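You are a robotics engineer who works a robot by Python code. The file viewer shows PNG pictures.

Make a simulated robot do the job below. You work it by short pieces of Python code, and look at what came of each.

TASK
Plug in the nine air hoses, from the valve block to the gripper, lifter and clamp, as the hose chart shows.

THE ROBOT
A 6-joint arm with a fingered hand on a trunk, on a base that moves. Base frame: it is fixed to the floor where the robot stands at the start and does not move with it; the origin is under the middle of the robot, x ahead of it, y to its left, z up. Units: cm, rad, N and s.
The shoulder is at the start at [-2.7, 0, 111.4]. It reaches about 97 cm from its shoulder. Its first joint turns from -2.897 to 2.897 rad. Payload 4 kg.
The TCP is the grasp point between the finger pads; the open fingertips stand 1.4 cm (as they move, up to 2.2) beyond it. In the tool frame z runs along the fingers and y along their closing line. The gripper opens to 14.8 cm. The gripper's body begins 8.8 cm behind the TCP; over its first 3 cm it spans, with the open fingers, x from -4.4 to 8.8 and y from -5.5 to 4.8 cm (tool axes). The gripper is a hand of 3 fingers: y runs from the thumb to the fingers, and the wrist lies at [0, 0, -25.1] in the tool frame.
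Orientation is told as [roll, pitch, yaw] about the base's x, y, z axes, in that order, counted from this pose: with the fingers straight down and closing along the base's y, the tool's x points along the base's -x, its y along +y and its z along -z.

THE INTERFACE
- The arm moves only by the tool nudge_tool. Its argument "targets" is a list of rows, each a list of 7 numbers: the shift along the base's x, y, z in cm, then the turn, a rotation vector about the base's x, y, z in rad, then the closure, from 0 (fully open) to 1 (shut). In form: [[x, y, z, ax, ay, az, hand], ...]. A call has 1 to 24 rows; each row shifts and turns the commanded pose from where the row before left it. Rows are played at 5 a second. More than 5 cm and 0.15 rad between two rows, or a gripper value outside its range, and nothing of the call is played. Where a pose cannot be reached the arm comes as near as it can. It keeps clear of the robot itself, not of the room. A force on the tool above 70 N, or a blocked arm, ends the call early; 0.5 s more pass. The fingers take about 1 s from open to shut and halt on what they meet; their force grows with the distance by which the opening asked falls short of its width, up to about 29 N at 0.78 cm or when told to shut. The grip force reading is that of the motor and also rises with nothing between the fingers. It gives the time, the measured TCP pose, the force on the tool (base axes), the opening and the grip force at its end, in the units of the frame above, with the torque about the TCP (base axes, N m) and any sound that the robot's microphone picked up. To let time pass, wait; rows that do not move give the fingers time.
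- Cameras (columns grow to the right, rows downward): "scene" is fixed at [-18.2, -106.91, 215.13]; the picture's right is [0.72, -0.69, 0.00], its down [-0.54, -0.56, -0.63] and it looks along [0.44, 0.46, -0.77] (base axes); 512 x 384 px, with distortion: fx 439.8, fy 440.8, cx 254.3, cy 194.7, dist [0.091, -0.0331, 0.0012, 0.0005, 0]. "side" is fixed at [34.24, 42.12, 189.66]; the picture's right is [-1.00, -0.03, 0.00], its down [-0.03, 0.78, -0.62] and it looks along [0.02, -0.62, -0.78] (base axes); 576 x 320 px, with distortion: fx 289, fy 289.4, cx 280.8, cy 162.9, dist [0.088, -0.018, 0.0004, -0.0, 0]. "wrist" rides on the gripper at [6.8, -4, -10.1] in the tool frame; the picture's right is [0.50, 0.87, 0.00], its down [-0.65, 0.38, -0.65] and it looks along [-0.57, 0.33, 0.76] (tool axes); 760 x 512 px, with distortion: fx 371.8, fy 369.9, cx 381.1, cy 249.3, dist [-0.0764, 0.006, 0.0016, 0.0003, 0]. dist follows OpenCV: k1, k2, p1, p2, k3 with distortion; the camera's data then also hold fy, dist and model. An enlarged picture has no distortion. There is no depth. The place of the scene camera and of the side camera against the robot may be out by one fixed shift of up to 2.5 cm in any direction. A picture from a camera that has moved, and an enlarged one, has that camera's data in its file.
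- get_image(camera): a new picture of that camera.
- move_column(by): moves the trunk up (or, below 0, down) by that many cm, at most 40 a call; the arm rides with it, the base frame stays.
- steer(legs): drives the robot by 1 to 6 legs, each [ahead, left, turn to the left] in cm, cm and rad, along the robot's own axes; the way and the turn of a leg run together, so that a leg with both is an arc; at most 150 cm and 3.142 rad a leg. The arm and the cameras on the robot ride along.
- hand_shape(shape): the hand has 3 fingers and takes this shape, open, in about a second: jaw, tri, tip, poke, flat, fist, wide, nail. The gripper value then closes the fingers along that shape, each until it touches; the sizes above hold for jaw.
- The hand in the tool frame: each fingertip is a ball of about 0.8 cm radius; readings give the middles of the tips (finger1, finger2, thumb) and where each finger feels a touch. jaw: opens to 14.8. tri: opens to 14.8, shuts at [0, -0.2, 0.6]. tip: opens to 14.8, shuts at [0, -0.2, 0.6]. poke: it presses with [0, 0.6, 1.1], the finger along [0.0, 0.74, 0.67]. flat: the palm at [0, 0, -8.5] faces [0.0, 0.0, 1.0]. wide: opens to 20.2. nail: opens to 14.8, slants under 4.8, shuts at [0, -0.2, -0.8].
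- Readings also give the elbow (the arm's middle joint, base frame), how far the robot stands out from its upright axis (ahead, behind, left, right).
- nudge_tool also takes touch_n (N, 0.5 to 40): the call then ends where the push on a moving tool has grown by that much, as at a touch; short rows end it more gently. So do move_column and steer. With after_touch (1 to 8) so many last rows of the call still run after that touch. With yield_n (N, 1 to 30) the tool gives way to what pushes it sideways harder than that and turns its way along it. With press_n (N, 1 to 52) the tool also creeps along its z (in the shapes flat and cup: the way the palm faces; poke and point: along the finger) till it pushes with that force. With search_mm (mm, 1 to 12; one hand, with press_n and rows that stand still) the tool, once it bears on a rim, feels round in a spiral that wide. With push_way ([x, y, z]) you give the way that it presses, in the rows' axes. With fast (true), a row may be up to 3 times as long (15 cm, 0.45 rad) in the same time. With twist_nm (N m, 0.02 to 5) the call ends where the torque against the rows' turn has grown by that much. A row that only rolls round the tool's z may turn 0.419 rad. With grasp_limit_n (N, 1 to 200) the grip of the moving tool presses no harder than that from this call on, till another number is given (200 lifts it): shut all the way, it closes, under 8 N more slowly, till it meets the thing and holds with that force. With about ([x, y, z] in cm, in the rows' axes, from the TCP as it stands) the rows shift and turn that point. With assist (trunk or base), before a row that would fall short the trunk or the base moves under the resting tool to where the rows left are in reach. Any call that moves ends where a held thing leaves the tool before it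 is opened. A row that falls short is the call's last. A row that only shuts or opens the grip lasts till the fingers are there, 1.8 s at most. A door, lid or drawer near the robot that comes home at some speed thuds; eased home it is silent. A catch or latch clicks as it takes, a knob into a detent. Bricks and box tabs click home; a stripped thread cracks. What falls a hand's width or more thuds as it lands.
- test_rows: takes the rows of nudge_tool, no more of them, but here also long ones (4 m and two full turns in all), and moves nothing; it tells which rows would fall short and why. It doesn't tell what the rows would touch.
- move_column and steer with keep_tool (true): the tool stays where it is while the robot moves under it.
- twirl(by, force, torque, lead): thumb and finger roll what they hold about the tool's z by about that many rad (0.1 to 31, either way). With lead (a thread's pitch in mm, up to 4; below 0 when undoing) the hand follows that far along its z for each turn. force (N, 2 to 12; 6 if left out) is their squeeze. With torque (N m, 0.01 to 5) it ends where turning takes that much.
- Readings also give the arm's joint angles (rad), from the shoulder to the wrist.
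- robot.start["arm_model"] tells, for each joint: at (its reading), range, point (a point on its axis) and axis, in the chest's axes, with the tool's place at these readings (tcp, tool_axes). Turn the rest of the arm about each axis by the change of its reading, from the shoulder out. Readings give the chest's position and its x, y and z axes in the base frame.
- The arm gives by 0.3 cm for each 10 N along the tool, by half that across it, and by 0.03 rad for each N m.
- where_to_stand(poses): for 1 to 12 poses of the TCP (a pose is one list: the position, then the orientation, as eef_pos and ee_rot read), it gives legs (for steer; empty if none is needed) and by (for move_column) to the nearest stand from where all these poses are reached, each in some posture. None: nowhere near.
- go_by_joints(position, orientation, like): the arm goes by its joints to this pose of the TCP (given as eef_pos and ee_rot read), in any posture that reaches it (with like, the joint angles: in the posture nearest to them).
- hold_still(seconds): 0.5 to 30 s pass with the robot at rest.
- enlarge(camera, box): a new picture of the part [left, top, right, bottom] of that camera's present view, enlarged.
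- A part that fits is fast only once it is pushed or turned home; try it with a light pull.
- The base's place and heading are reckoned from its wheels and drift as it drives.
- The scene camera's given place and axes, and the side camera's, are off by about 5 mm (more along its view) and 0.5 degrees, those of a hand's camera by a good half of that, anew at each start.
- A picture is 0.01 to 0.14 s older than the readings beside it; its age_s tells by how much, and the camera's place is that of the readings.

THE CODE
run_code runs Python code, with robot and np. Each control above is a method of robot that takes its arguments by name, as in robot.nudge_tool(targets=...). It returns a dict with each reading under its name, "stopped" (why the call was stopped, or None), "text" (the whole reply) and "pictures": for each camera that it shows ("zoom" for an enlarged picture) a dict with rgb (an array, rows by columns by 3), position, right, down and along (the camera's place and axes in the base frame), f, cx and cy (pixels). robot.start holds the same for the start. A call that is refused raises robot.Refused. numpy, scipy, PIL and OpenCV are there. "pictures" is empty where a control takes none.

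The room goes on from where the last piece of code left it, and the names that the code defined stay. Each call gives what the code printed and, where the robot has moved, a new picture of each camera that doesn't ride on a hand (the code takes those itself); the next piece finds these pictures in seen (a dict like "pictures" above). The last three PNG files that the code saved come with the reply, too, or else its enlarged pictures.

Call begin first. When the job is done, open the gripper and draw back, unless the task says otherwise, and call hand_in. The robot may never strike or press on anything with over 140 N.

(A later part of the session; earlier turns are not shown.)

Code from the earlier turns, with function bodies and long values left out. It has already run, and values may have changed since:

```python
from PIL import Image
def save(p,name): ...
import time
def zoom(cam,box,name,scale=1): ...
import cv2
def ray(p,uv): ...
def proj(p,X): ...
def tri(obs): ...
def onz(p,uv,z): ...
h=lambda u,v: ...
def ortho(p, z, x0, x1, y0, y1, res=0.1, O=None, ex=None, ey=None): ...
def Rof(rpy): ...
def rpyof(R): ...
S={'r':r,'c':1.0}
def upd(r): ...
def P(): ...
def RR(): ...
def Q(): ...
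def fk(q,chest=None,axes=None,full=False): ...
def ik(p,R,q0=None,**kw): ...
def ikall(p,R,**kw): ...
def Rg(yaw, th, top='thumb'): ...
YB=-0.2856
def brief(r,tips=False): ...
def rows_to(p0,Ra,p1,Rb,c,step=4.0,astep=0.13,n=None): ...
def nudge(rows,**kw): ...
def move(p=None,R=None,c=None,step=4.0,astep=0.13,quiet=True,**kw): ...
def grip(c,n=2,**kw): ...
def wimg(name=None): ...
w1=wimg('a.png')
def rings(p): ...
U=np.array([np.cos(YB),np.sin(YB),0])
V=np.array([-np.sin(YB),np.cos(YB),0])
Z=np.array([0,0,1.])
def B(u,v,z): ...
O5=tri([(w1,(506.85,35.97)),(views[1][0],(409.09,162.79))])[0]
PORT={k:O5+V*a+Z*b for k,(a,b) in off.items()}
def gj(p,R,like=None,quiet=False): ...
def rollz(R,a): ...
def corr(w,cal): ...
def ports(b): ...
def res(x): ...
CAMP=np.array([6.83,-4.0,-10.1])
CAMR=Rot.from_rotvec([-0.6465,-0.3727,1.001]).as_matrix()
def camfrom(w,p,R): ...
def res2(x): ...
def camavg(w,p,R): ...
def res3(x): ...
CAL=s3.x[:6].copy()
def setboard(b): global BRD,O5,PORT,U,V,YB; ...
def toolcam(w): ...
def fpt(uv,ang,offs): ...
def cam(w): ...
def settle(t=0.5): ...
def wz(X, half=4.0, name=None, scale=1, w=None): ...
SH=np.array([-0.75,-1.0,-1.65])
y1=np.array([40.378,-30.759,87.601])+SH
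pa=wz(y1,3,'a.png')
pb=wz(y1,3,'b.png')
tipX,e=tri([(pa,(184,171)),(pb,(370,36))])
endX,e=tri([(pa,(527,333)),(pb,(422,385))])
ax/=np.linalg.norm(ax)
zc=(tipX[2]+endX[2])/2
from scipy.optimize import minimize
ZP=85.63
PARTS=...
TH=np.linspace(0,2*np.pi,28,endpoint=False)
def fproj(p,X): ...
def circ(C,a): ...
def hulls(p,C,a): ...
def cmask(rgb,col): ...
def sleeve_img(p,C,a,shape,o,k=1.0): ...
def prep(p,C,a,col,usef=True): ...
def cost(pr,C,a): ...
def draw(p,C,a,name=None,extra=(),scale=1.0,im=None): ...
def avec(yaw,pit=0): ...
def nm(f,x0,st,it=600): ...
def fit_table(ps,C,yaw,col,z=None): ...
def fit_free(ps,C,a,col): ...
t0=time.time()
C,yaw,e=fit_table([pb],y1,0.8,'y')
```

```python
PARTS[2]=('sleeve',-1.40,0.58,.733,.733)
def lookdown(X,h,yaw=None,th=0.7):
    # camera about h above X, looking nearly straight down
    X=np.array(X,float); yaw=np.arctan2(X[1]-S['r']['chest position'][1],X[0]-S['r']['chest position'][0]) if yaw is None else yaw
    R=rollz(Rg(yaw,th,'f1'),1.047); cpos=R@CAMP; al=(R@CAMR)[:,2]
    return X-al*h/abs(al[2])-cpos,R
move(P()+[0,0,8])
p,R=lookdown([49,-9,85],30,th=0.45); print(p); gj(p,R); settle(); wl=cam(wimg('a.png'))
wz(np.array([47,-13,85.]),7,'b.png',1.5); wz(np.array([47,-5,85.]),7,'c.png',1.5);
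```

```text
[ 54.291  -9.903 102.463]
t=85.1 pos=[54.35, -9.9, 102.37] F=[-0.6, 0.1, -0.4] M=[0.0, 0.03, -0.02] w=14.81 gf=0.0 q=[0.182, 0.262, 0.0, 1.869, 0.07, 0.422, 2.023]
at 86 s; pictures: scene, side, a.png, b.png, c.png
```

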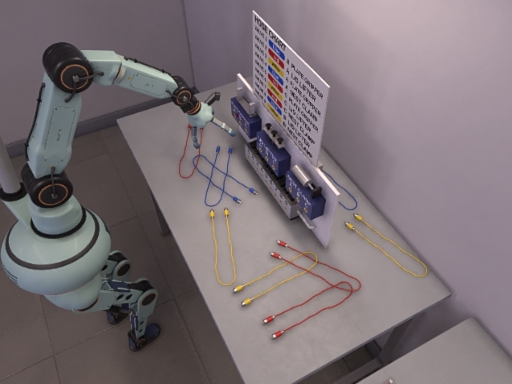

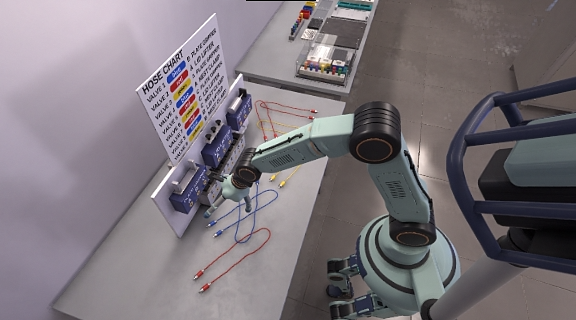

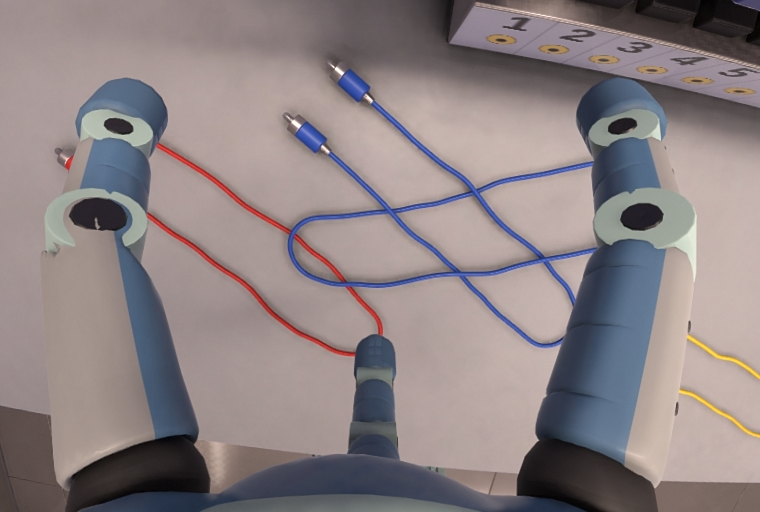

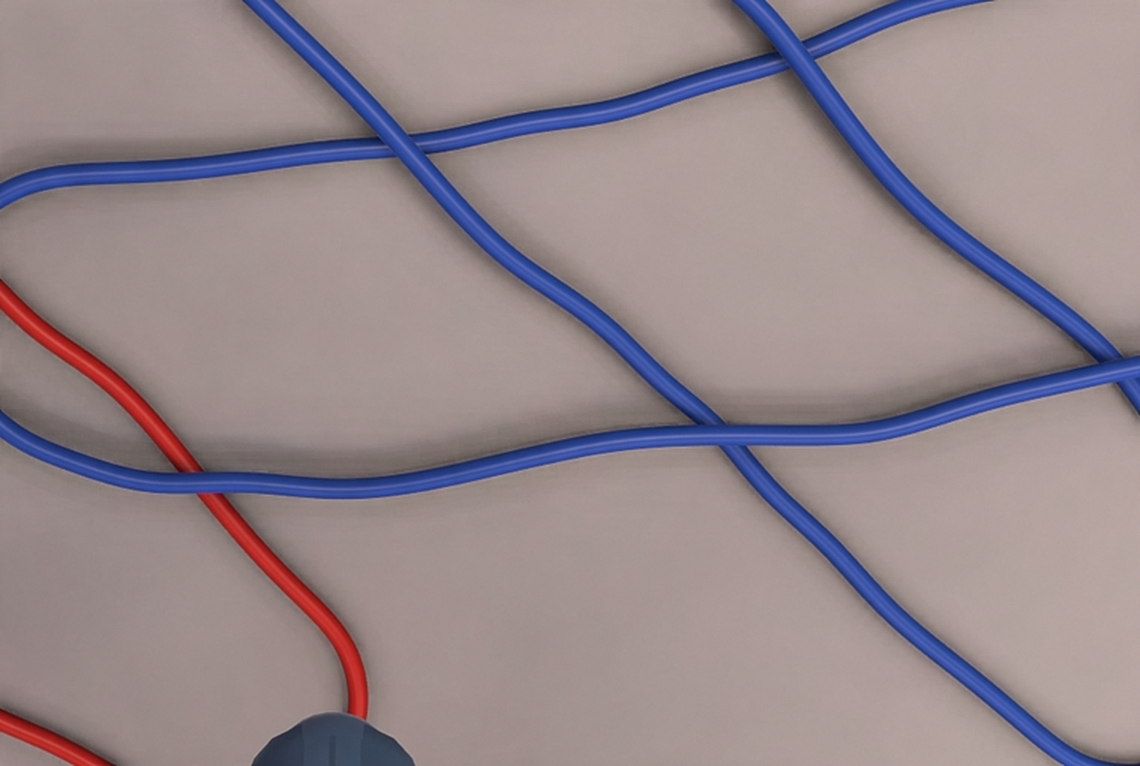

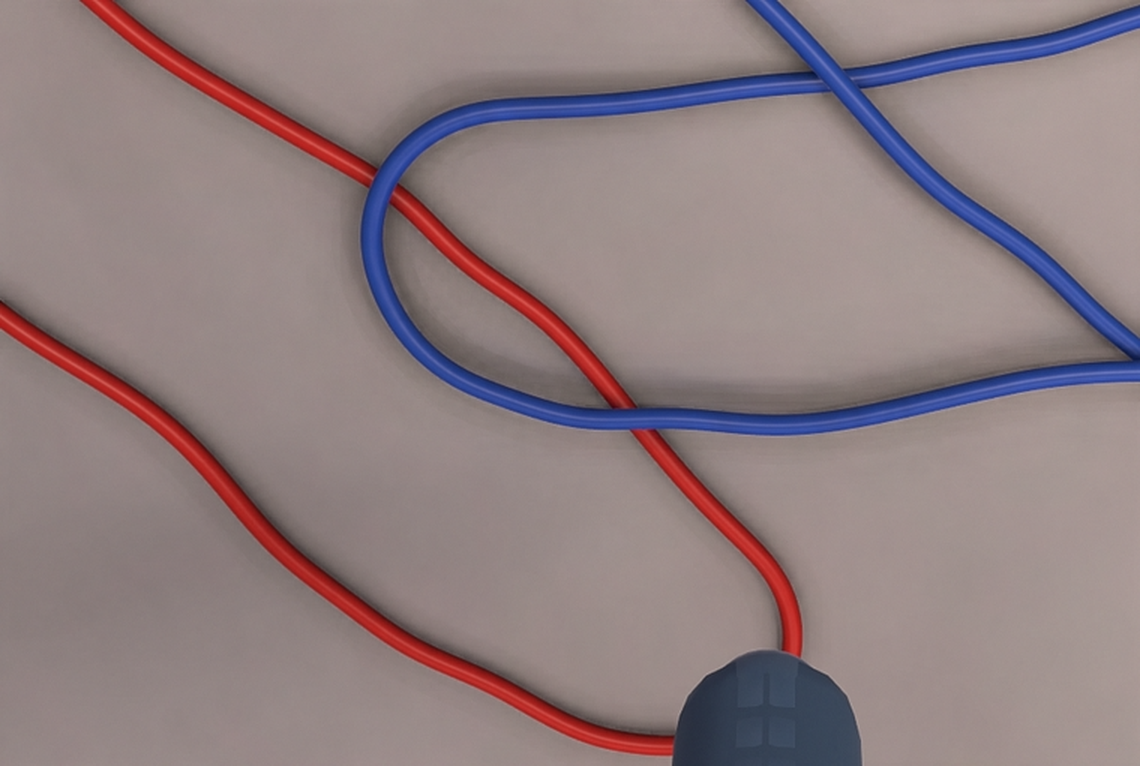

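```python
def topdir(top): 
    a={'f1':np.pi/6,'thumb':-np.pi/2,'f2':5*np.pi/6}[top]; return np.array([np.cos(a),np.sin(a),0])
def rho(c): return 0.72+7.48*(1-c)
def gpose(C,yaw,th,c,s=-0.75,top='f1',hz=0.0):
    # TCP so that the two side fingertips, at closure c, lie beside the plug at s along it, hz above its axis
    R=Rg(yaw,th,top); M=np.array(C)+avec(yaw)*s+Z*hz
    return M-R@(np.array([0,0,0.6])-0.5*rho(c)*topdir(top)),R
def uvz(X): X=np.array(X)-O5*[1,1,0]; return np.array([X@U,X@V,X[2]])
def guess(p,uv_sleeve,uv_tip):
    a=onz(p,uv_sleeve,ZP); b=onz(p,uv_tip,ZP); yaw=np.arctan2(*(b-a)[[1,0]]); return a+avec(yaw)*0.4,yaw
C,yaw=guess(wl,(312,139),(286,115)); C,yaw,e=fit_table([wl],C,yaw,'b'); print(C,yaw,e,uvz(C))
TH0=0.96
p,R=gpose(C,yaw,TH0,0.74); print(p); [print(q) for q in ikall(p,R)]; [print(q) for q in ikall(p+Z*5,R)]
print(Q())
```

```text
[59.001 -5.194 85.63 ] 0.6964290328287738 0.5746913697518605 [-7.679 26.977 85.63 ]
[58.635 -5.5   87.066]
[ 0.381  0.771  0.     1.821  1.756  0.867 -1.574]
[ 0.381  0.771  0.     1.821 -1.385 -0.867  1.568]
[ 0.386  0.659  0.     1.849  1.68   0.858 -1.464]
[ 0.386  0.659  0.     1.849 -1.461 -0.858  1.678]
[0.183 0.262 0.    1.868 0.073 0.422 2.016]
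at 86 s; pictures: none, as the robot has not moved
```

```python
grip(0.55); move(P()-U*3); gj(p+Z*6,R,like=[0.386,0.659,0,1.849,-1.461,-0.858,1.678]); settle()
pz=wz(C,3); hsv=cv2.cvtColor(np.asarray(pz['rgb']).astype(np.uint8),cv2.COLOR_RGB2HSV)
C2,yaw2,e=fit_table([pz],C,yaw,'b'); print(C2,yaw2,e); draw(pz,C2,avec(yaw2),'a.png')
m,f=cmask(pz['rgb'],'b'); Image.fromarray((m*255+f*100).astype(np.uint8)).save('b.png')
w=wimg('c.png')
uv=fproj(pz,np.array([C2-avec(yaw2)*.4]))[0].astype(int); print(hsv[uv[1]-60:uv[1]+61:12,uv[0]])
hw=cv2.cvtColor(np.asarray(w['rgb']).astype(np.uint8),cv2.COLOR_RGB2HSV); print(hw[300,170:215:5],hw[330,520:580:6],hw[290:330:6,374])
```

```text
t=90.7 pos=[58.64, -5.46, 93.01] F=[0.0, -0.1, 0.2] M=[0.0, 0.01, 0.01] w=6.65 gf=0.0 q=[0.386, 0.637, 0.0, 1.852, -1.477, -0.852, 1.703]
[59.219 -5.403 85.63 ] 0.6936544387610479 0.3513293712993903
[[113 181 100]
 [114 181 107]
 [113 179 114]
 [114 176 119]
 [114 169 124]
 [114 154 129]
 [116 123 137]
 [117 109 141]
 [115 131 140]
 [114 157 138]
 [112 181 131]]
[[116  50 101]
 [  4  30 143]
 [  4  31 142]
 [  4  32 137]
 [  6  32 121]
 [  3  32  88]
 [161  29  71]
 [113 185 106]
 [115 127 166]] [[156  24 149]
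 [159  23 142]
 [159  27 131]
 [162  27 122]
 [163  26 119]
 [113  63  69]
 [111  69  74]
 [108  77  66]
 [111  80  67]
 [110  83  71]] [[108  89 112]
 [108  84 121]
 [109  76 127]
 [108  85 114]
 [108  81 123]
 [109  82 115]
 [108  84 119]]
at 91 s; pictures: scene, side, a.png, b.png, c.png
```

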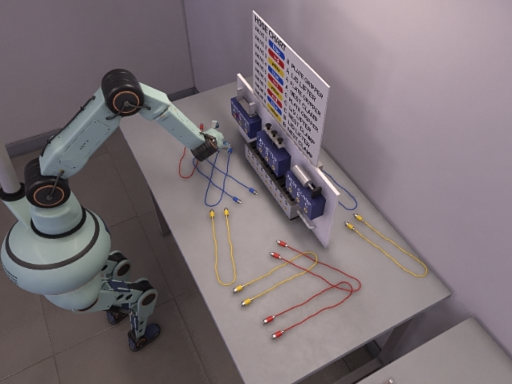

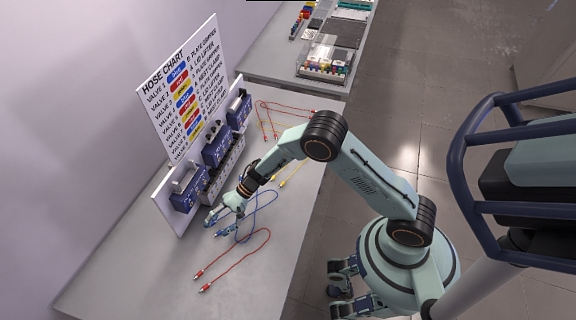

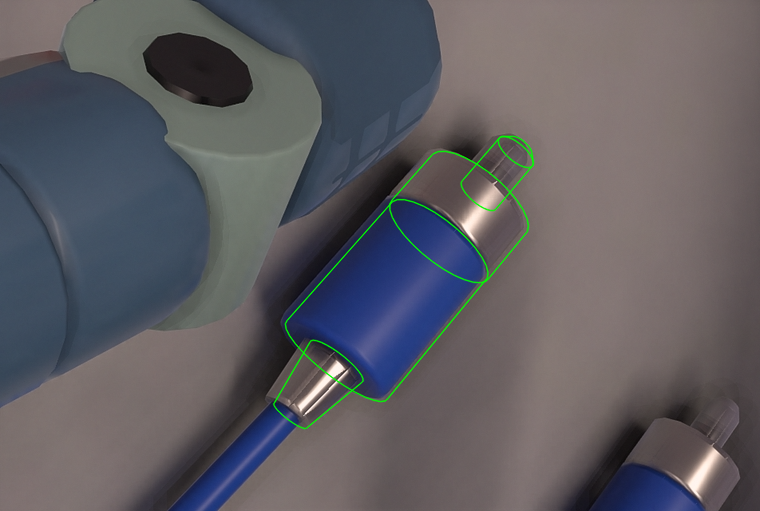

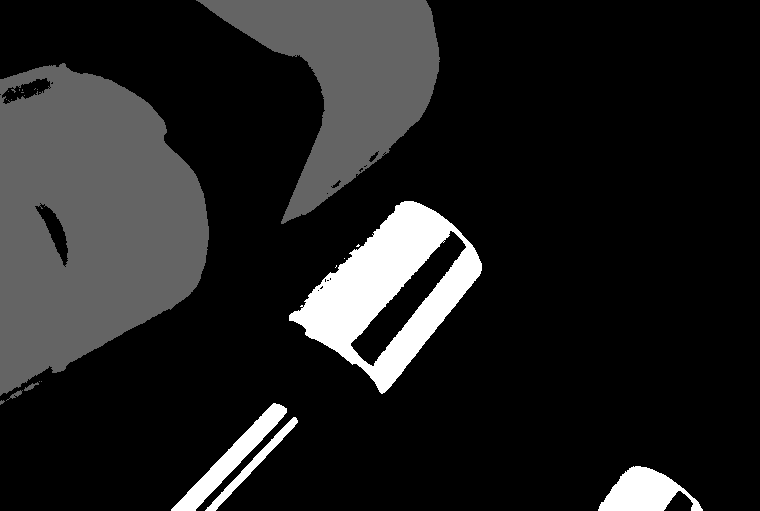

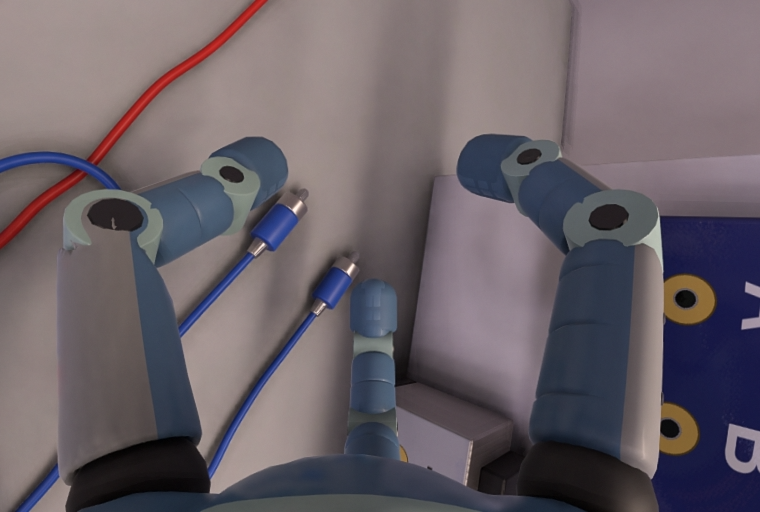

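```python
def cmask(rgb,col):
    im=cv2.GaussianBlur(np.asarray(rgb).astype(np.uint8),(3,3),0); hsv=cv2.cvtColor(im,cv2.COLOR_RGB2HSV).astype(int); H,Sa,Va=hsv[...,0],hsv[...,1],hsv[...,2]
    f=im.astype(float); r_,g_,b_=f[...,0],f[...,1],f[...,2]
    if col=='y': m=(H>=15)&(H<=32)&(Sa>120)&(Va>40)
    if col=='r': m=((H<=7)|(H>=172))&(Sa>105)&(Va>30)
    if col=='b': m=((b_-g_)/(b_+1)>0.31)&(H>=108)&(H<=119)&(Va>25)
    fing=(((H>=97)&(H<=113)&(Sa>45))|((H>=35)&(H<97)&(Sa>12)))&~m
    return m,fing
C2,yaw2,e=fit_table([pz],C,yaw,'b'); print(C2,yaw2,e)
p,R=gpose(C2,yaw2,TH0,0.74)
move(p+Z*2.2-avec(yaw2)*1.5,R,c=0.68); settle()
pz=wz(C2,3); C3,yaw3,e=fit_table([pz],C2,yaw2,'b'); print(C3,yaw3,e); draw(pz,C3,avec(yaw3),'a.png')
p,R=gpose(C3,yaw3,TH0,0.76,hz=0.05)
move(p+Z*1.5,R,c=0.76); grip(0.76); brief(S['r'],True)
r=move(p-Z*0.6,R,step=0.3,touch_n=2.0); brief(r,True); print(r['text'])
def tips(): return np.array([P()+RR()@np.array(t) for t in S['r']['fingertips']])
settle(); print(tips(),p); brief(S['r'])
pz=wz(C3,3); draw(pz,C3,avec(yaw3),'b.png')
```

```text
[59.17  -5.357 85.63 ] 0.6954814066014989 0.08983065078426097
[59.236 -5.296 85.63 ] 0.6984817633944427 0.02901064518369117
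t=93.8 pos=[58.83, -5.52, 88.49] F=[-0.09, -0.19, 0.16] M=[-0.05, -0.01, 0.03] w=3.54 gf=0.1 q=[0.382, 0.742, 0.0, 1.824, -1.407, -0.864, 1.599]
  tips [[2.21, 1.29, 0.56], [-2.24, 1.19, 0.68], [0.01, -2.47, 0.56]]
t=95.6 pos=[58.67, -5.74, 87.39] F=[0.7, -0.6, 0.7] M=[0.01, 0.0, -0.01] w=3.55 gf=0.0 q=[0.386, 0.775, 0.0, 1.806, -1.405, -0.874, 1.585]
  STOPPED: stopped in row 6: the force on the tool changed by as much as was asked; the commanded pose now lies on the row's line, as far along as the tool got
  {'touch': [None, None, [-0.5, -2.66, 1.44]], 'stopped in row 6': "the force on the tool changed by as much as was asked; the commanded pose now lies on the row's line, as far along as the tool got"}
t=95.6 pos=[58.67, -5.74, 87.39] F=[0.7, -0.6, 0.7] M=[0.01, 0.0, -0.01] w=3.55 gf=0.0 q=[0.386, 0.775, 0.0, 1.806, -1.405, -0.874, 1.585]
  STOPPED: stopped in row 6: the force on the tool changed by as much as was asked; the commanded pose now lies on the row's line, as far along as the tool got
  {'touch': [None, None, [-0.5, -2.66, 1.44]], 'stopped in row 6': "the force on the tool changed by as much as was asked; the commanded pose now lies on the row's line, as far along as the tool got"}
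  tips [[2.21, 1.29, 0.56], [-2.23, 1.28, 0.58], [0.01, -2.47, 0.56]]
t: 95.6
eef_pos: [58.67, -5.74, 87.39]
ee_rot: [0.62, 0.791, -1.652]
force: [0.7, -0.6, 0.7]
moment: [0.01, 0.0, -0.01]
gripper_width: 3.55
finger_force: 0.0
shape: tip
fingertips: [[2.21, 1.29, 0.56], [-2.23, 1.28, 0.58], [0.01, -2.47, 0.56]]
touch: [-, -, [-0.5, -2.66, 1.44]]
joint angles: [0.386, 0.775, 0.0, 1.806, -1.405, -0.874, 1.585]
elbow: [27.36, -10.8, 131.38]
joints allow a turn about the tool's z of: [1.396, -4.538]
trunk travel left (down, up): [-26.4, 5.2]
robot x, y, heading: [-0.39, -0.15, 0.002]
stands out: [61.6, 28.5, 36.0, 26.0]
chest position: [-5.69, -0.05, 111.73]
chest axes: [[0.9898, 0.0, -0.1425], [0.0, 1.0, 0.0], [0.1425, 0.0, 0.9898]]
stopped in row 6: the force on the tool changed by as much as was asked; the commanded pose now lies on the row's line, as far along as the tool got
[[60.15  -4.511 89.198]
 [59.901 -7.607 86.025]
 [57.1   -4.256 86.098]] [58.837 -5.631 87.054]
t=96.1 pos=[58.67, -5.74, 87.42] F=[0.41, -0.31, 1.26] M=[0.03, 0.01, 0.01] w=3.55 gf=0.0 q=[0.386, 0.773, 0.0, 1.806, -1.405, -0.874, 1.585]
  {'touch': [None, None, [-0.55, -2.75, 1.48]]}
at 96 s; pictures: scene, side, a.png, b.png
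```

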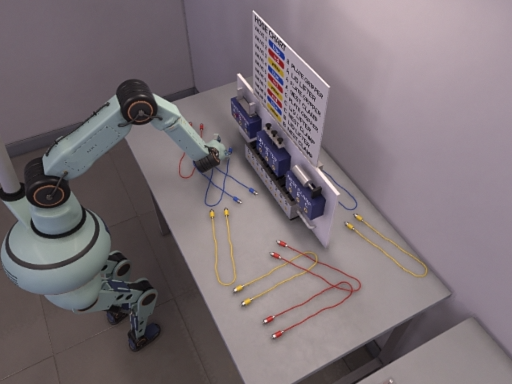

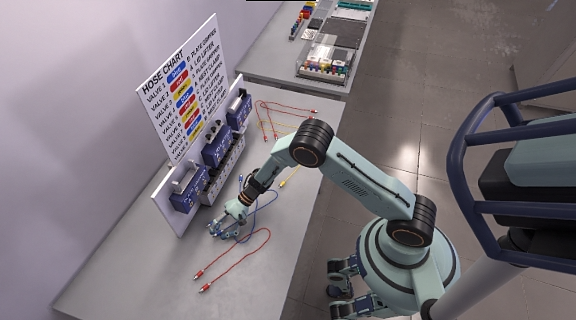

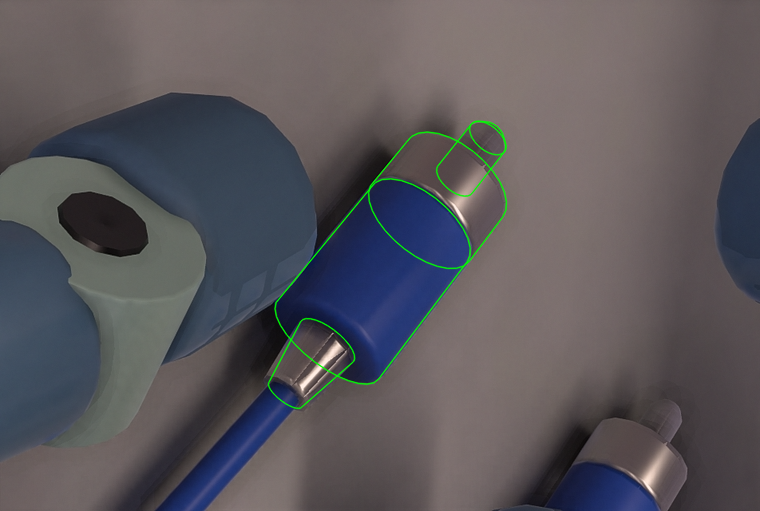

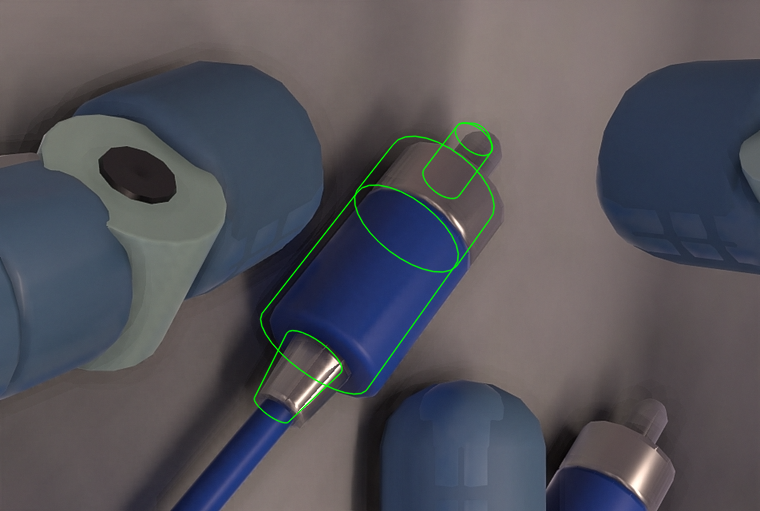

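```python
C3,yaw3,e=fit_table([pz],C3,yaw3,'b'); print(C3,yaw3,e)
p,R=gpose(C3,yaw3,TH0,0.82,hz=0.45)
move(p+Z*0.25,R,c=0.76); grip(0.815); brief(S['r'],True)
r=move(P()-Z*0.6,step=0.15,touch_n=1.5); brief(r,True); print(tips())
r=grip(1.0,3,grasp_limit_n=12); brief(r,True); print(tips())
pz=wz(C3,3); draw(pz,C3,avec(yaw3),'a.png')
r=move(P()+Z*2,step=0.6); settle(); brief(S['r'],True)
pz=wz(C3+Z*2,3); draw(pz,C3+Z*2,avec(yaw3),'b.png')
```

```text
[59.396 -5.365 85.63 ] 0.6773758435180534 0.04888165547382181
t=97.9 pos=[58.82, -5.69, 87.31] F=[0.17, -0.2, 0.05] M=[0.02, 0.02, 0.01] w=2.67 gf=0.0 q=[0.38, 0.763, 0.0, 1.82, -1.377, -0.853, 1.581]
  tips [[1.78, 0.97, 0.62], [-1.84, 1.0, 0.66], [-0.05, -2.11, 0.64]]
t=99.2 pos=[58.89, -5.88, 87.05] F=[-0.6, -0.4, 2.1] M=[0.02, 0.02, -0.01] w=2.66 gf=0.1 q=[0.38, 0.771, 0.0, 1.815, -1.375, -0.853, 1.58]
  STOPPED: stopped in row 4: the force on the tool changed by as much as was asked; the commanded pose now lies on the row's line, as far along as the tool got
  {'touch': [None, None, [-0.5, -2.23, 1.54]], 'stopped in row 4': "the force on the tool changed by as much as was asked; the commanded pose now lies on the row's line, as far along as the tool got"}
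t=99.2 pos=[58.89, -5.88, 87.05] F=[-0.6, -0.4, 2.1] M=[0.02, 0.02, -0.01] w=2.66 gf=0.1 q=[0.38, 0.771, 0.0, 1.815, -1.375, -0.853, 1.58]
  STOPPED: stopped in row 4: the force on the tool changed by as much as was asked; the commanded pose now lies on the row's line, as far along as the tool got
  {'touch': [None, None, [-0.5, -2.23, 1.54]], 'stopped in row 4': "the force on the tool changed by as much as was asked; the commanded pose now lies on the row's line, as far along as the tool got"}
  tips [[1.92, 0.99, 0.65], [-1.8, 1.06, 0.62], [-0.05, -2.11, 0.64]]
[[60.215 -4.692 88.437]
 [59.956 -7.352 85.848]
 [57.675 -4.54  85.788]]
t=100.7 pos=[58.9, -5.85, 87.06] F=[0.07, 0.07, 0.47] M=[0.02, -0.03, 0.0] w=1.25 gf=8.7 q=[0.38, 0.771, 0.0, 1.815, -1.375, -0.853, 1.578]
  {'touch': [[-0.12, -0.03, 0.87], [-0.92, 0.2, 0.81], [-0.4, -1.01, 0.61]]}
  tips [[0.37, 0.17, 0.27], [-1.02, 0.78, 0.39], [0.08, -1.42, 0.37]]
[[59.231 -5.537 87.236]
 [59.667 -6.753 86.43 ]
 [58.053 -4.9   86.325]]
t=102.0 pos=[59.02, -5.9, 87.98] F=[0.4, -0.1, 0.5] M=[0.03, 0.0, -0.01] w=0.02 gf=4.7 q=[0.382, 0.75, 0.0, 1.82, -1.391, -0.852, 1.6]
  STOPPED: stopped in row 4: the held thing left the tool; the commanded pose is now the measured one
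  {'stopped in row 4': 'the held thing left the tool; the commanded pose is now the measured one'}
t=102.8 pos=[59.0, -5.89, 88.03] F=[0.09, 0.12, -0.09] M=[0.0, 0.0, 0.01] w=0.02 gf=12.1 q=[0.382, 0.75, 0.0, 1.82, -1.391, -0.852, 1.6]
  tips [[0.46, 0.25, 0.64], [-0.72, 0.35, 0.6], [0.05, -0.73, 0.6]]
at 103 s; pictures: scene, side, a.png, b.png
```

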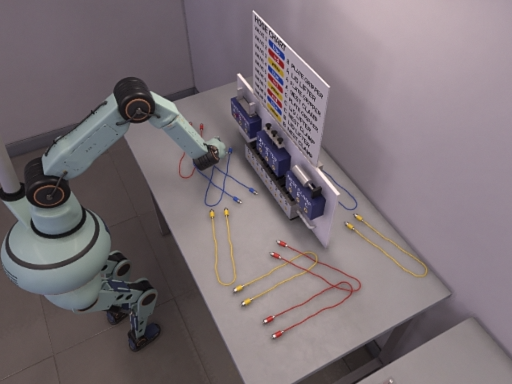

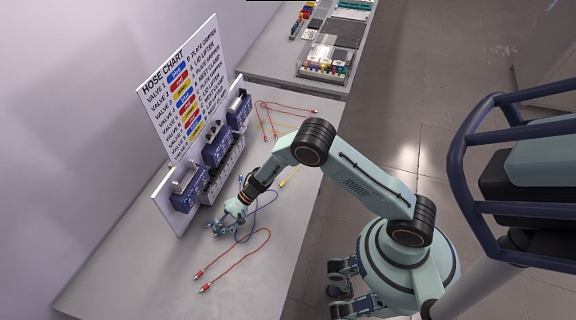

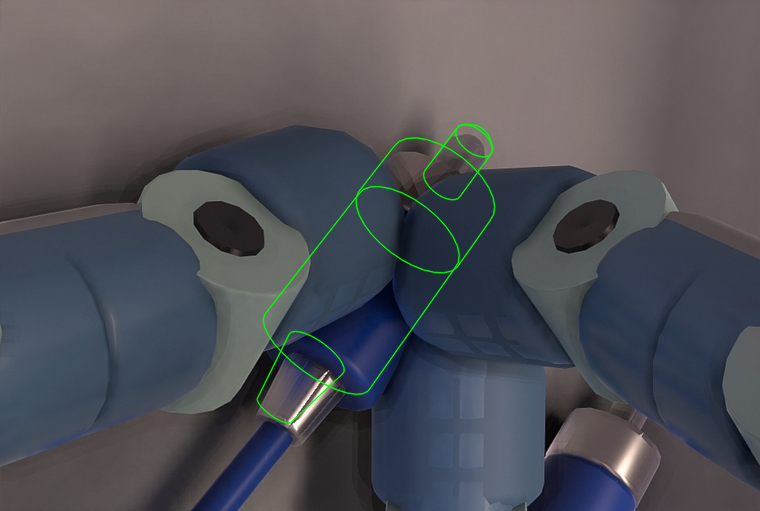

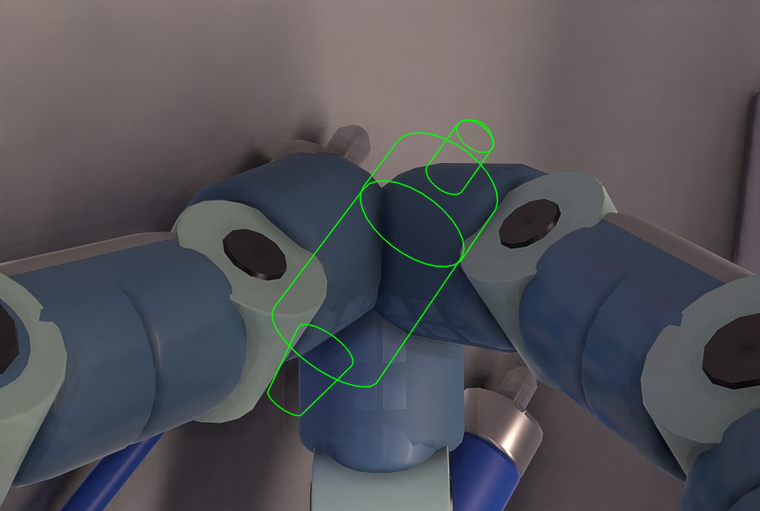

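```python
move(P()+Z*1.0,c=0.76); grip(0.76); settle()
def relcam(p):  # camera placed by the TCP reading alone, so that fits are true relative to the hand
    return corr(camfrom(p,P(),RR()),CAL)
pz=relcam(wz(C3,3)); C3,yaw3,e=fit_table([pz],C3,yaw3,'b'); print(C3,yaw3,e, fit_free([pz],C3,avec(yaw3),'b'))
p,R=gpose(C3,yaw3,TH0,0.84,hz=0.15,s=-0.6)
move(p+Z*1.3,R,c=0.76); grip(0.835); settle()
pz=relcam(wz(C3,3)); C3,yaw3,e=fit_table([pz],C3,yaw3,'b'); print(C3,yaw3,e); draw(pz,C3,avec(yaw3),'a.png')
p,R=gpose(C3,yaw3,TH0,0.84,hz=0.15,s=-0.6); print(p,P()); brief(S['r'],True)
r=move(p-Z*0.6,R,step=0.2,touch_n=4); print(r['eef_pos'],r['force'],r.get('touch')); settle(); print(tips()); brief(S['r'],True)
pz=relcam(wz(C3,3)); draw(pz,C3,avec(yaw3),'b.png')
```

```text
[59.17 -5.26 85.63] 0.734619356169735 0.03005633511135279 (array([59.137, -5.209, 85.735]), array([0.692, 0.712, 0.115]), np.float64(0.015876513475932906))
[59.226 -5.308 85.63 ] 0.7385459903335582 0.08039035743694806
[58.826 -5.673 86.909] [58.87 -5.56 88.12]
t=106.6 pos=[58.87, -5.56, 88.12] F=[-0.15, -0.01, 0.29] M=[-0.02, 0.01, 0.0] w=2.39 gf=0.1 q=[0.387, 0.759, 0.0, 1.791, -1.459, -0.874, 1.627]
  tips [[1.65, 0.92, 0.6], [-1.85, 0.97, 0.52], [0.04, -2.04, 0.57]]
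t=108.9 pos=[58.91, -5.87, 87.09] F=[1.2, 0.1, 1.3] M=[0.01, 0.0, -0.01] w=2.48 gf=0.1 q=[0.394, 0.794, 0.0, 1.77, -1.459, -0.894, 1.597]
  STOPPED: stopped in row 9: the force on the tool changed by as much as was asked; the commanded pose now lies on the row's line, as far along as the tool got
  {'touch': [None, None, [-0.52, -2.15, 1.41]], 'stopped in row 9': "the force on the tool changed by as much as was asked; the commanded pose now lies on the row's line, as far along as the tool got"}
[58.91, -5.87, 87.09] [1.2, 0.1, 1.3] [None, None, [-0.52, -2.15, 1.41]]
[[60.03  -4.77  88.3  ]
 [59.947 -7.304 85.885]
 [57.624 -4.614 85.946]]
t=109.5 pos=[58.9, -5.86, 87.09] F=[0.38, -0.55, 1.97] M=[0.03, -0.01, 0.03] w=2.48 gf=0.0 q=[0.394, 0.794, 0.0, 1.77, -1.459, -0.894, 1.597]
  {'touch': [None, None, [-0.5, -2.09, 1.57]]}
  tips [[1.65, 0.92, 0.6], [-1.85, 0.97, 0.52], [0.04, -2.04, 0.57]]
at 110 s; pictures: scene, side, a.png, b.png
```

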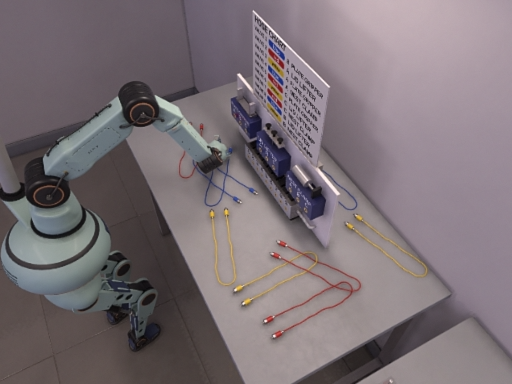

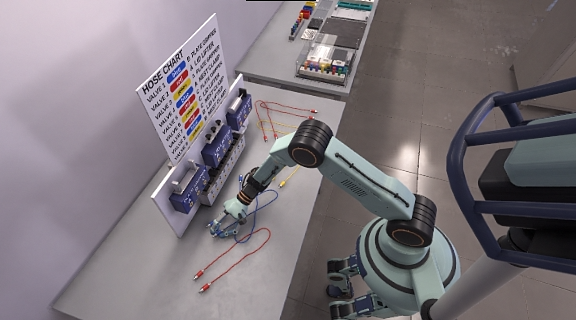

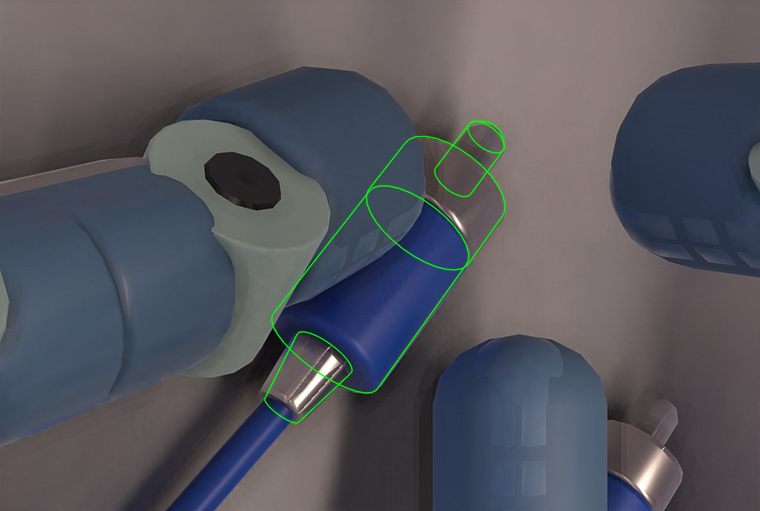

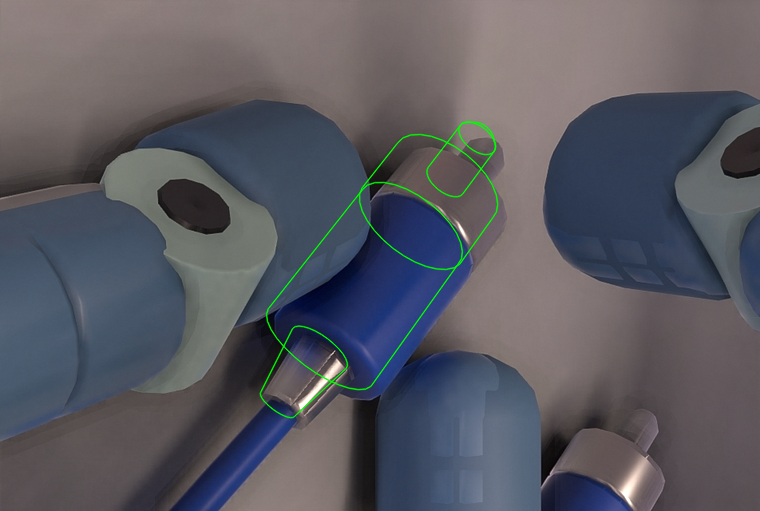

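```python
def st(r=None):
    r=S['r'] if r is None else r
    print(f"pos={r['eef_pos']} F={r.get('mean force',r['force'])} w={r['gripper_width']} gf={r['finger_force']} tips={r['fingertips']} touch={r.get('touch')}"+(f" STOP {r['stopped'][:70]}" if r['stopped'] else '')+(f" SOUND {r['sound']}" if 'sound' in r else ''))
r=nudge([[0,0,0,0,0,0,0.835]]*4,press_n=5,push_way=[0,0,-1]); st(); print(tips()[:,2])
r=nudge([[0,0,0,0,0,0,0.86]]*4,press_n=5,push_way=[0,0,-1],grasp_limit_n=5); st(); print(tips()[:,2])
pz=relcam(wz(C3,3)); draw(pz,C3,avec(yaw3),'a.png')
r=nudge([[0,0,0,0,0,0,0.885]]*4,press_n=5,push_way=[0,0,-1]); st(); print(tips()[:,2])
pz=relcam(wz(C3,3)); draw(pz,C3,avec(yaw3),'b.png')
```

```text
pos=[58.86, -5.86, 87.08] F=[0.48, -0.04, 4.22] w=2.4 gf=0.1 tips=[[1.65, 0.92, 0.6], [-1.65, 1.0, 0.57], [-0.03, -1.9, 0.61]] touch=[None, None, [-0.5, -2.1, 1.6]]
[88.292 85.998 85.924]
pos=[58.94, -5.87, 86.79] F=[-0.59, 0.22, 2.54] w=2.01 gf=1.0 tips=[[1.16, 0.65, 0.42], [-1.41, 0.91, 0.52], [0.0, -1.52, 0.48]] touch=[None, [-1.38, 0.4, 0.63], [-0.35, -1.44, 1.18]]
[87.643 85.872 85.885]
pos=[58.96, -5.9, 86.74] F=[-0.9, 0.95, 4.26] w=1.81 gf=4.7 tips=[[0.86, 0.53, 0.35], [-1.35, 0.83, 0.58], [0.01, -1.34, 0.43]] touch=[None, [-1.07, 0.31, 0.44], [-0.36, -1.18, 0.9]]
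[87.372 85.795 85.947]
at 113 s; pictures: scene, side, a.png, b.png
```

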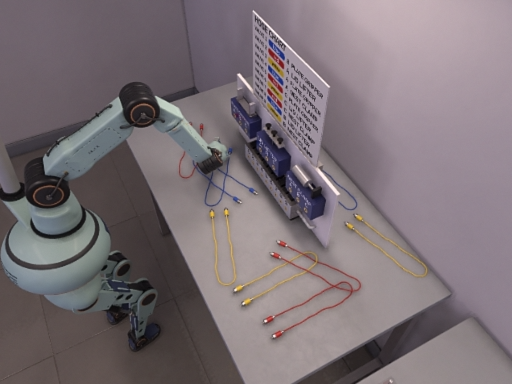

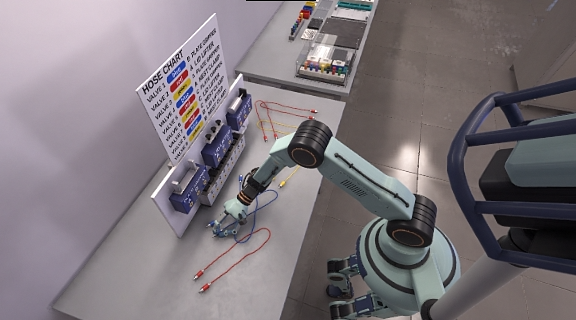

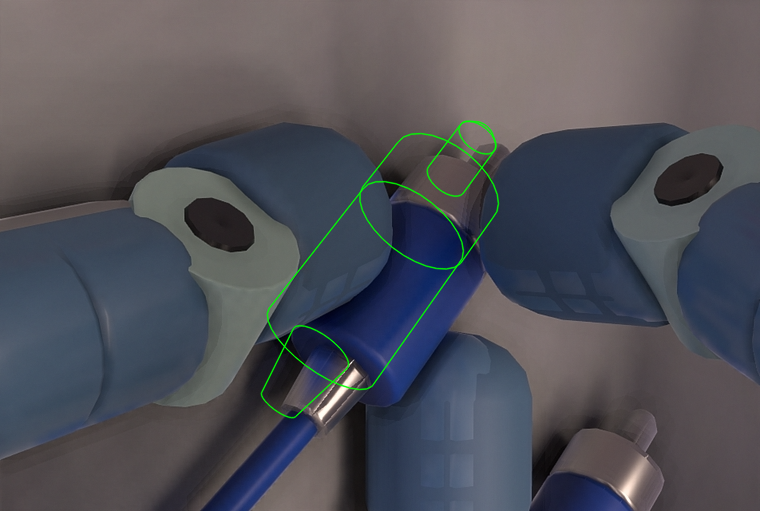

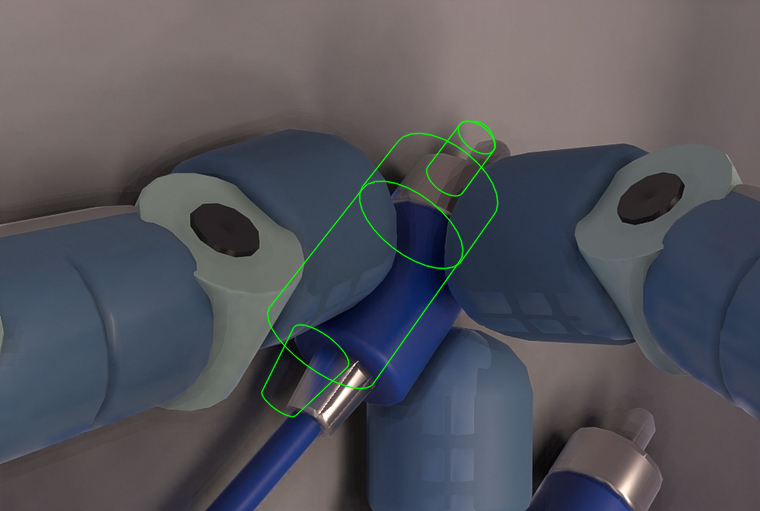

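```python
r=nudge([[0,0,0,0,0,0,0.91]]*4,press_n=5,push_way=[0,0,-1],grasp_limit_n=8); st(); print(tips()[:,2])
r=nudge([[0,0,0,0,0,0,1.0]]*4,press_n=5,push_way=[0,0,-1]); st(); print(tips()[:,2])
pz=relcam(wz(C3,3)); draw(pz,C3,avec(yaw3),'a.png')
r=move(P()+Z*1.5,step=0.5); st(); settle(); st()
pz=relcam(wz(C3+Z*1.5,3)); draw(pz,C3+Z*1.5,avec(yaw3),'b.png')
```

```text
pos=[58.96, -5.88, 86.71] F=[-1.3, 1.01, 4.45] w=1.69 gf=8.0 tips=[[0.61, 0.44, 0.21], [-1.15, 0.86, 0.47], [0.01, -1.34, 0.43]] touch=[[0.21, 0.15, 0.94], [-1.07, 0.32, 0.45], [-0.41, -1.06, 0.74]]
[87.206 85.982 85.917]
pos=[58.96, -5.86, 86.7] F=[-1.53, -0.26, 4.84] w=1.68 gf=7.8 tips=[[0.59, 0.44, 0.09], [-1.15, 0.86, 0.47], [0.01, -1.34, 0.43]] touch=[[0.18, 0.22, 0.9], [-1.16, 0.34, 0.54], [-0.27, -1.11, 0.74]]
[87.251 85.975 85.904]
pos=[58.95, -5.76, 87.92] F=[-0.7, 0.5, 0.2] w=1.66 gf=3.7 tips=[[1.02, 0.48, 0.42], [-1.38, 0.73, 0.49], [-0.01, -1.51, 0.6]] touch=[None, [-1.26, 0.21, 0.6], [-0.41, -0.99, 0.67]]
pos=[58.97, -5.77, 87.89] F=[-0.19, 0.03, 0.0] w=1.71 gf=4.0 tips=[[1.02, 0.48, 0.42], [-1.38, 0.73, 0.49], [-0.01, -1.51, 0.6]] touch=[None, [-1.16, 0.18, 0.63], [-0.44, -1.0, 0.58]]
at 116 s; pictures: scene, side, a.png, b.png
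```

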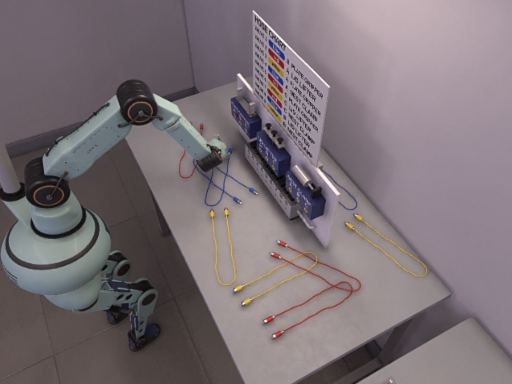

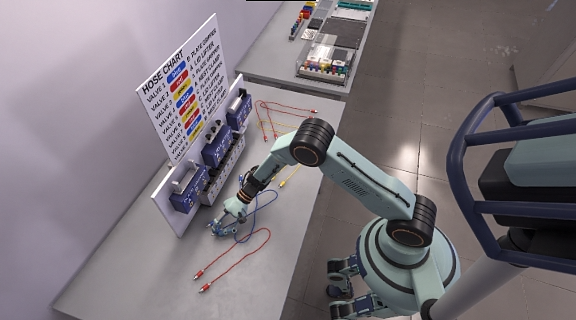

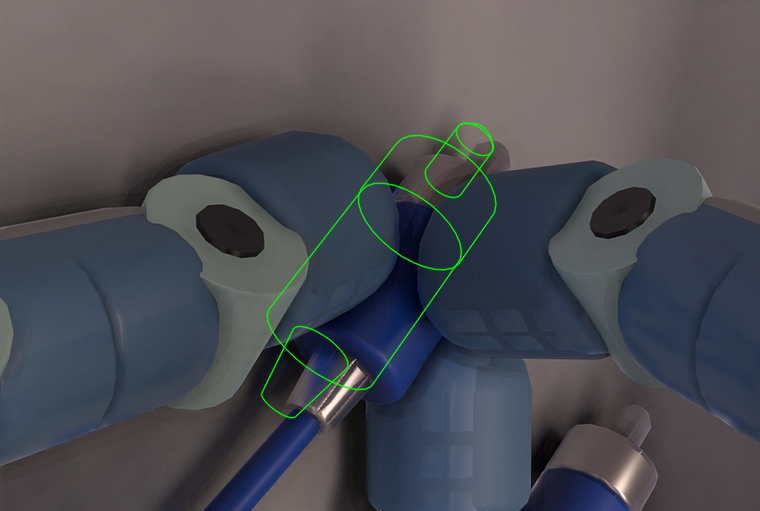

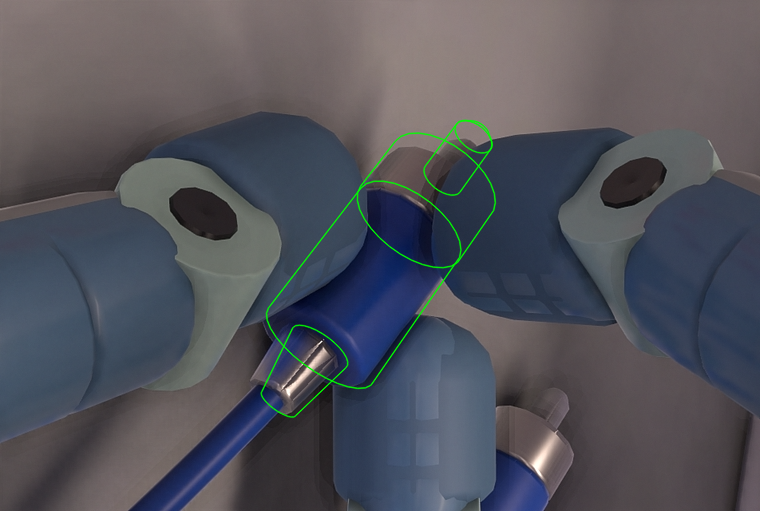

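```python
HOLD={}
def inhand(col,name='a.png',extra=(),half=3):
    Cw=P()+RR()@HOLD['C']; aw=RR()@HOLD['a']
    pz=relcam(wz(Cw+aw*0.8,half)); C,a,e=fit_free([pz],Cw,aw,col)
    HOLD['C']=RR().T@(C-P()); HOLD['a']=RR().T@a; HOLD['pz']=pz
    if name: draw(pz,C,a,name,extra)
    print('in hand',HOLD['C'],HOLD['a'],'angle to z %.2f'%np.arccos(HOLD['a'][2]),'yaw %.2f pitch %.2f'%(np.arctan2(a[1],a[0]),np.arcsin(a[2])),'err %.3f'%e)
    return C,a
HOLD['C']=RR().T@(C3+Z*1.2-P()); HOLD['a']=RR().T@avec(yaw3)
inhand('b','a.png')
move(P()+Z*3,step=1.5); st()
p,R=gpose(PORT['V1']-U*8,YB,TH0,0.9,s=-0.6,hz=1.0)
move(p,R,step=1.5,astep=0.08); settle(); st(); print(Q())
inhand('b','b.png',[PORT['V1']]); wimg('c.png');
```

```text
in hand [-0.496 -0.15   1.139] [0.578 0.27  0.77 ] angle to z 0.69 yaw 0.80 pitch 0.08 err 0.058
pos=[58.88, -5.77, 91.2] F=[0.0, 0.4, 0.3] w=1.71 gf=3.4 tips=[[1.02, 0.48, 0.42], [-1.38, 0.73, 0.49], [-0.01, -1.51, 0.6]] touch=[None, [-1.21, 0.21, 0.61], [-0.42, -0.99, 0.62]]
pos=[54.45, -17.01, 90.88] F=[0.11, 0.14, -0.48] w=1.7 gf=3.3 tips=[[1.02, 0.48, 0.42], [-1.37, 0.86, 0.46], [-0.01, -1.51, 0.6]] touch=[None, [-1.1, 0.17, 0.56], [-0.37, -0.96, 0.55]]
[ 0.286  0.555  0.     2.197 -0.028 -0.709  1.114]
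in hand [-0.458 -0.091  1.169] [0.619 0.294 0.728] angle to z 0.75 yaw -0.24 pitch 0.14 err 0.195
at 121 s; pictures: scene, side, a.png, b.png, c.png
```

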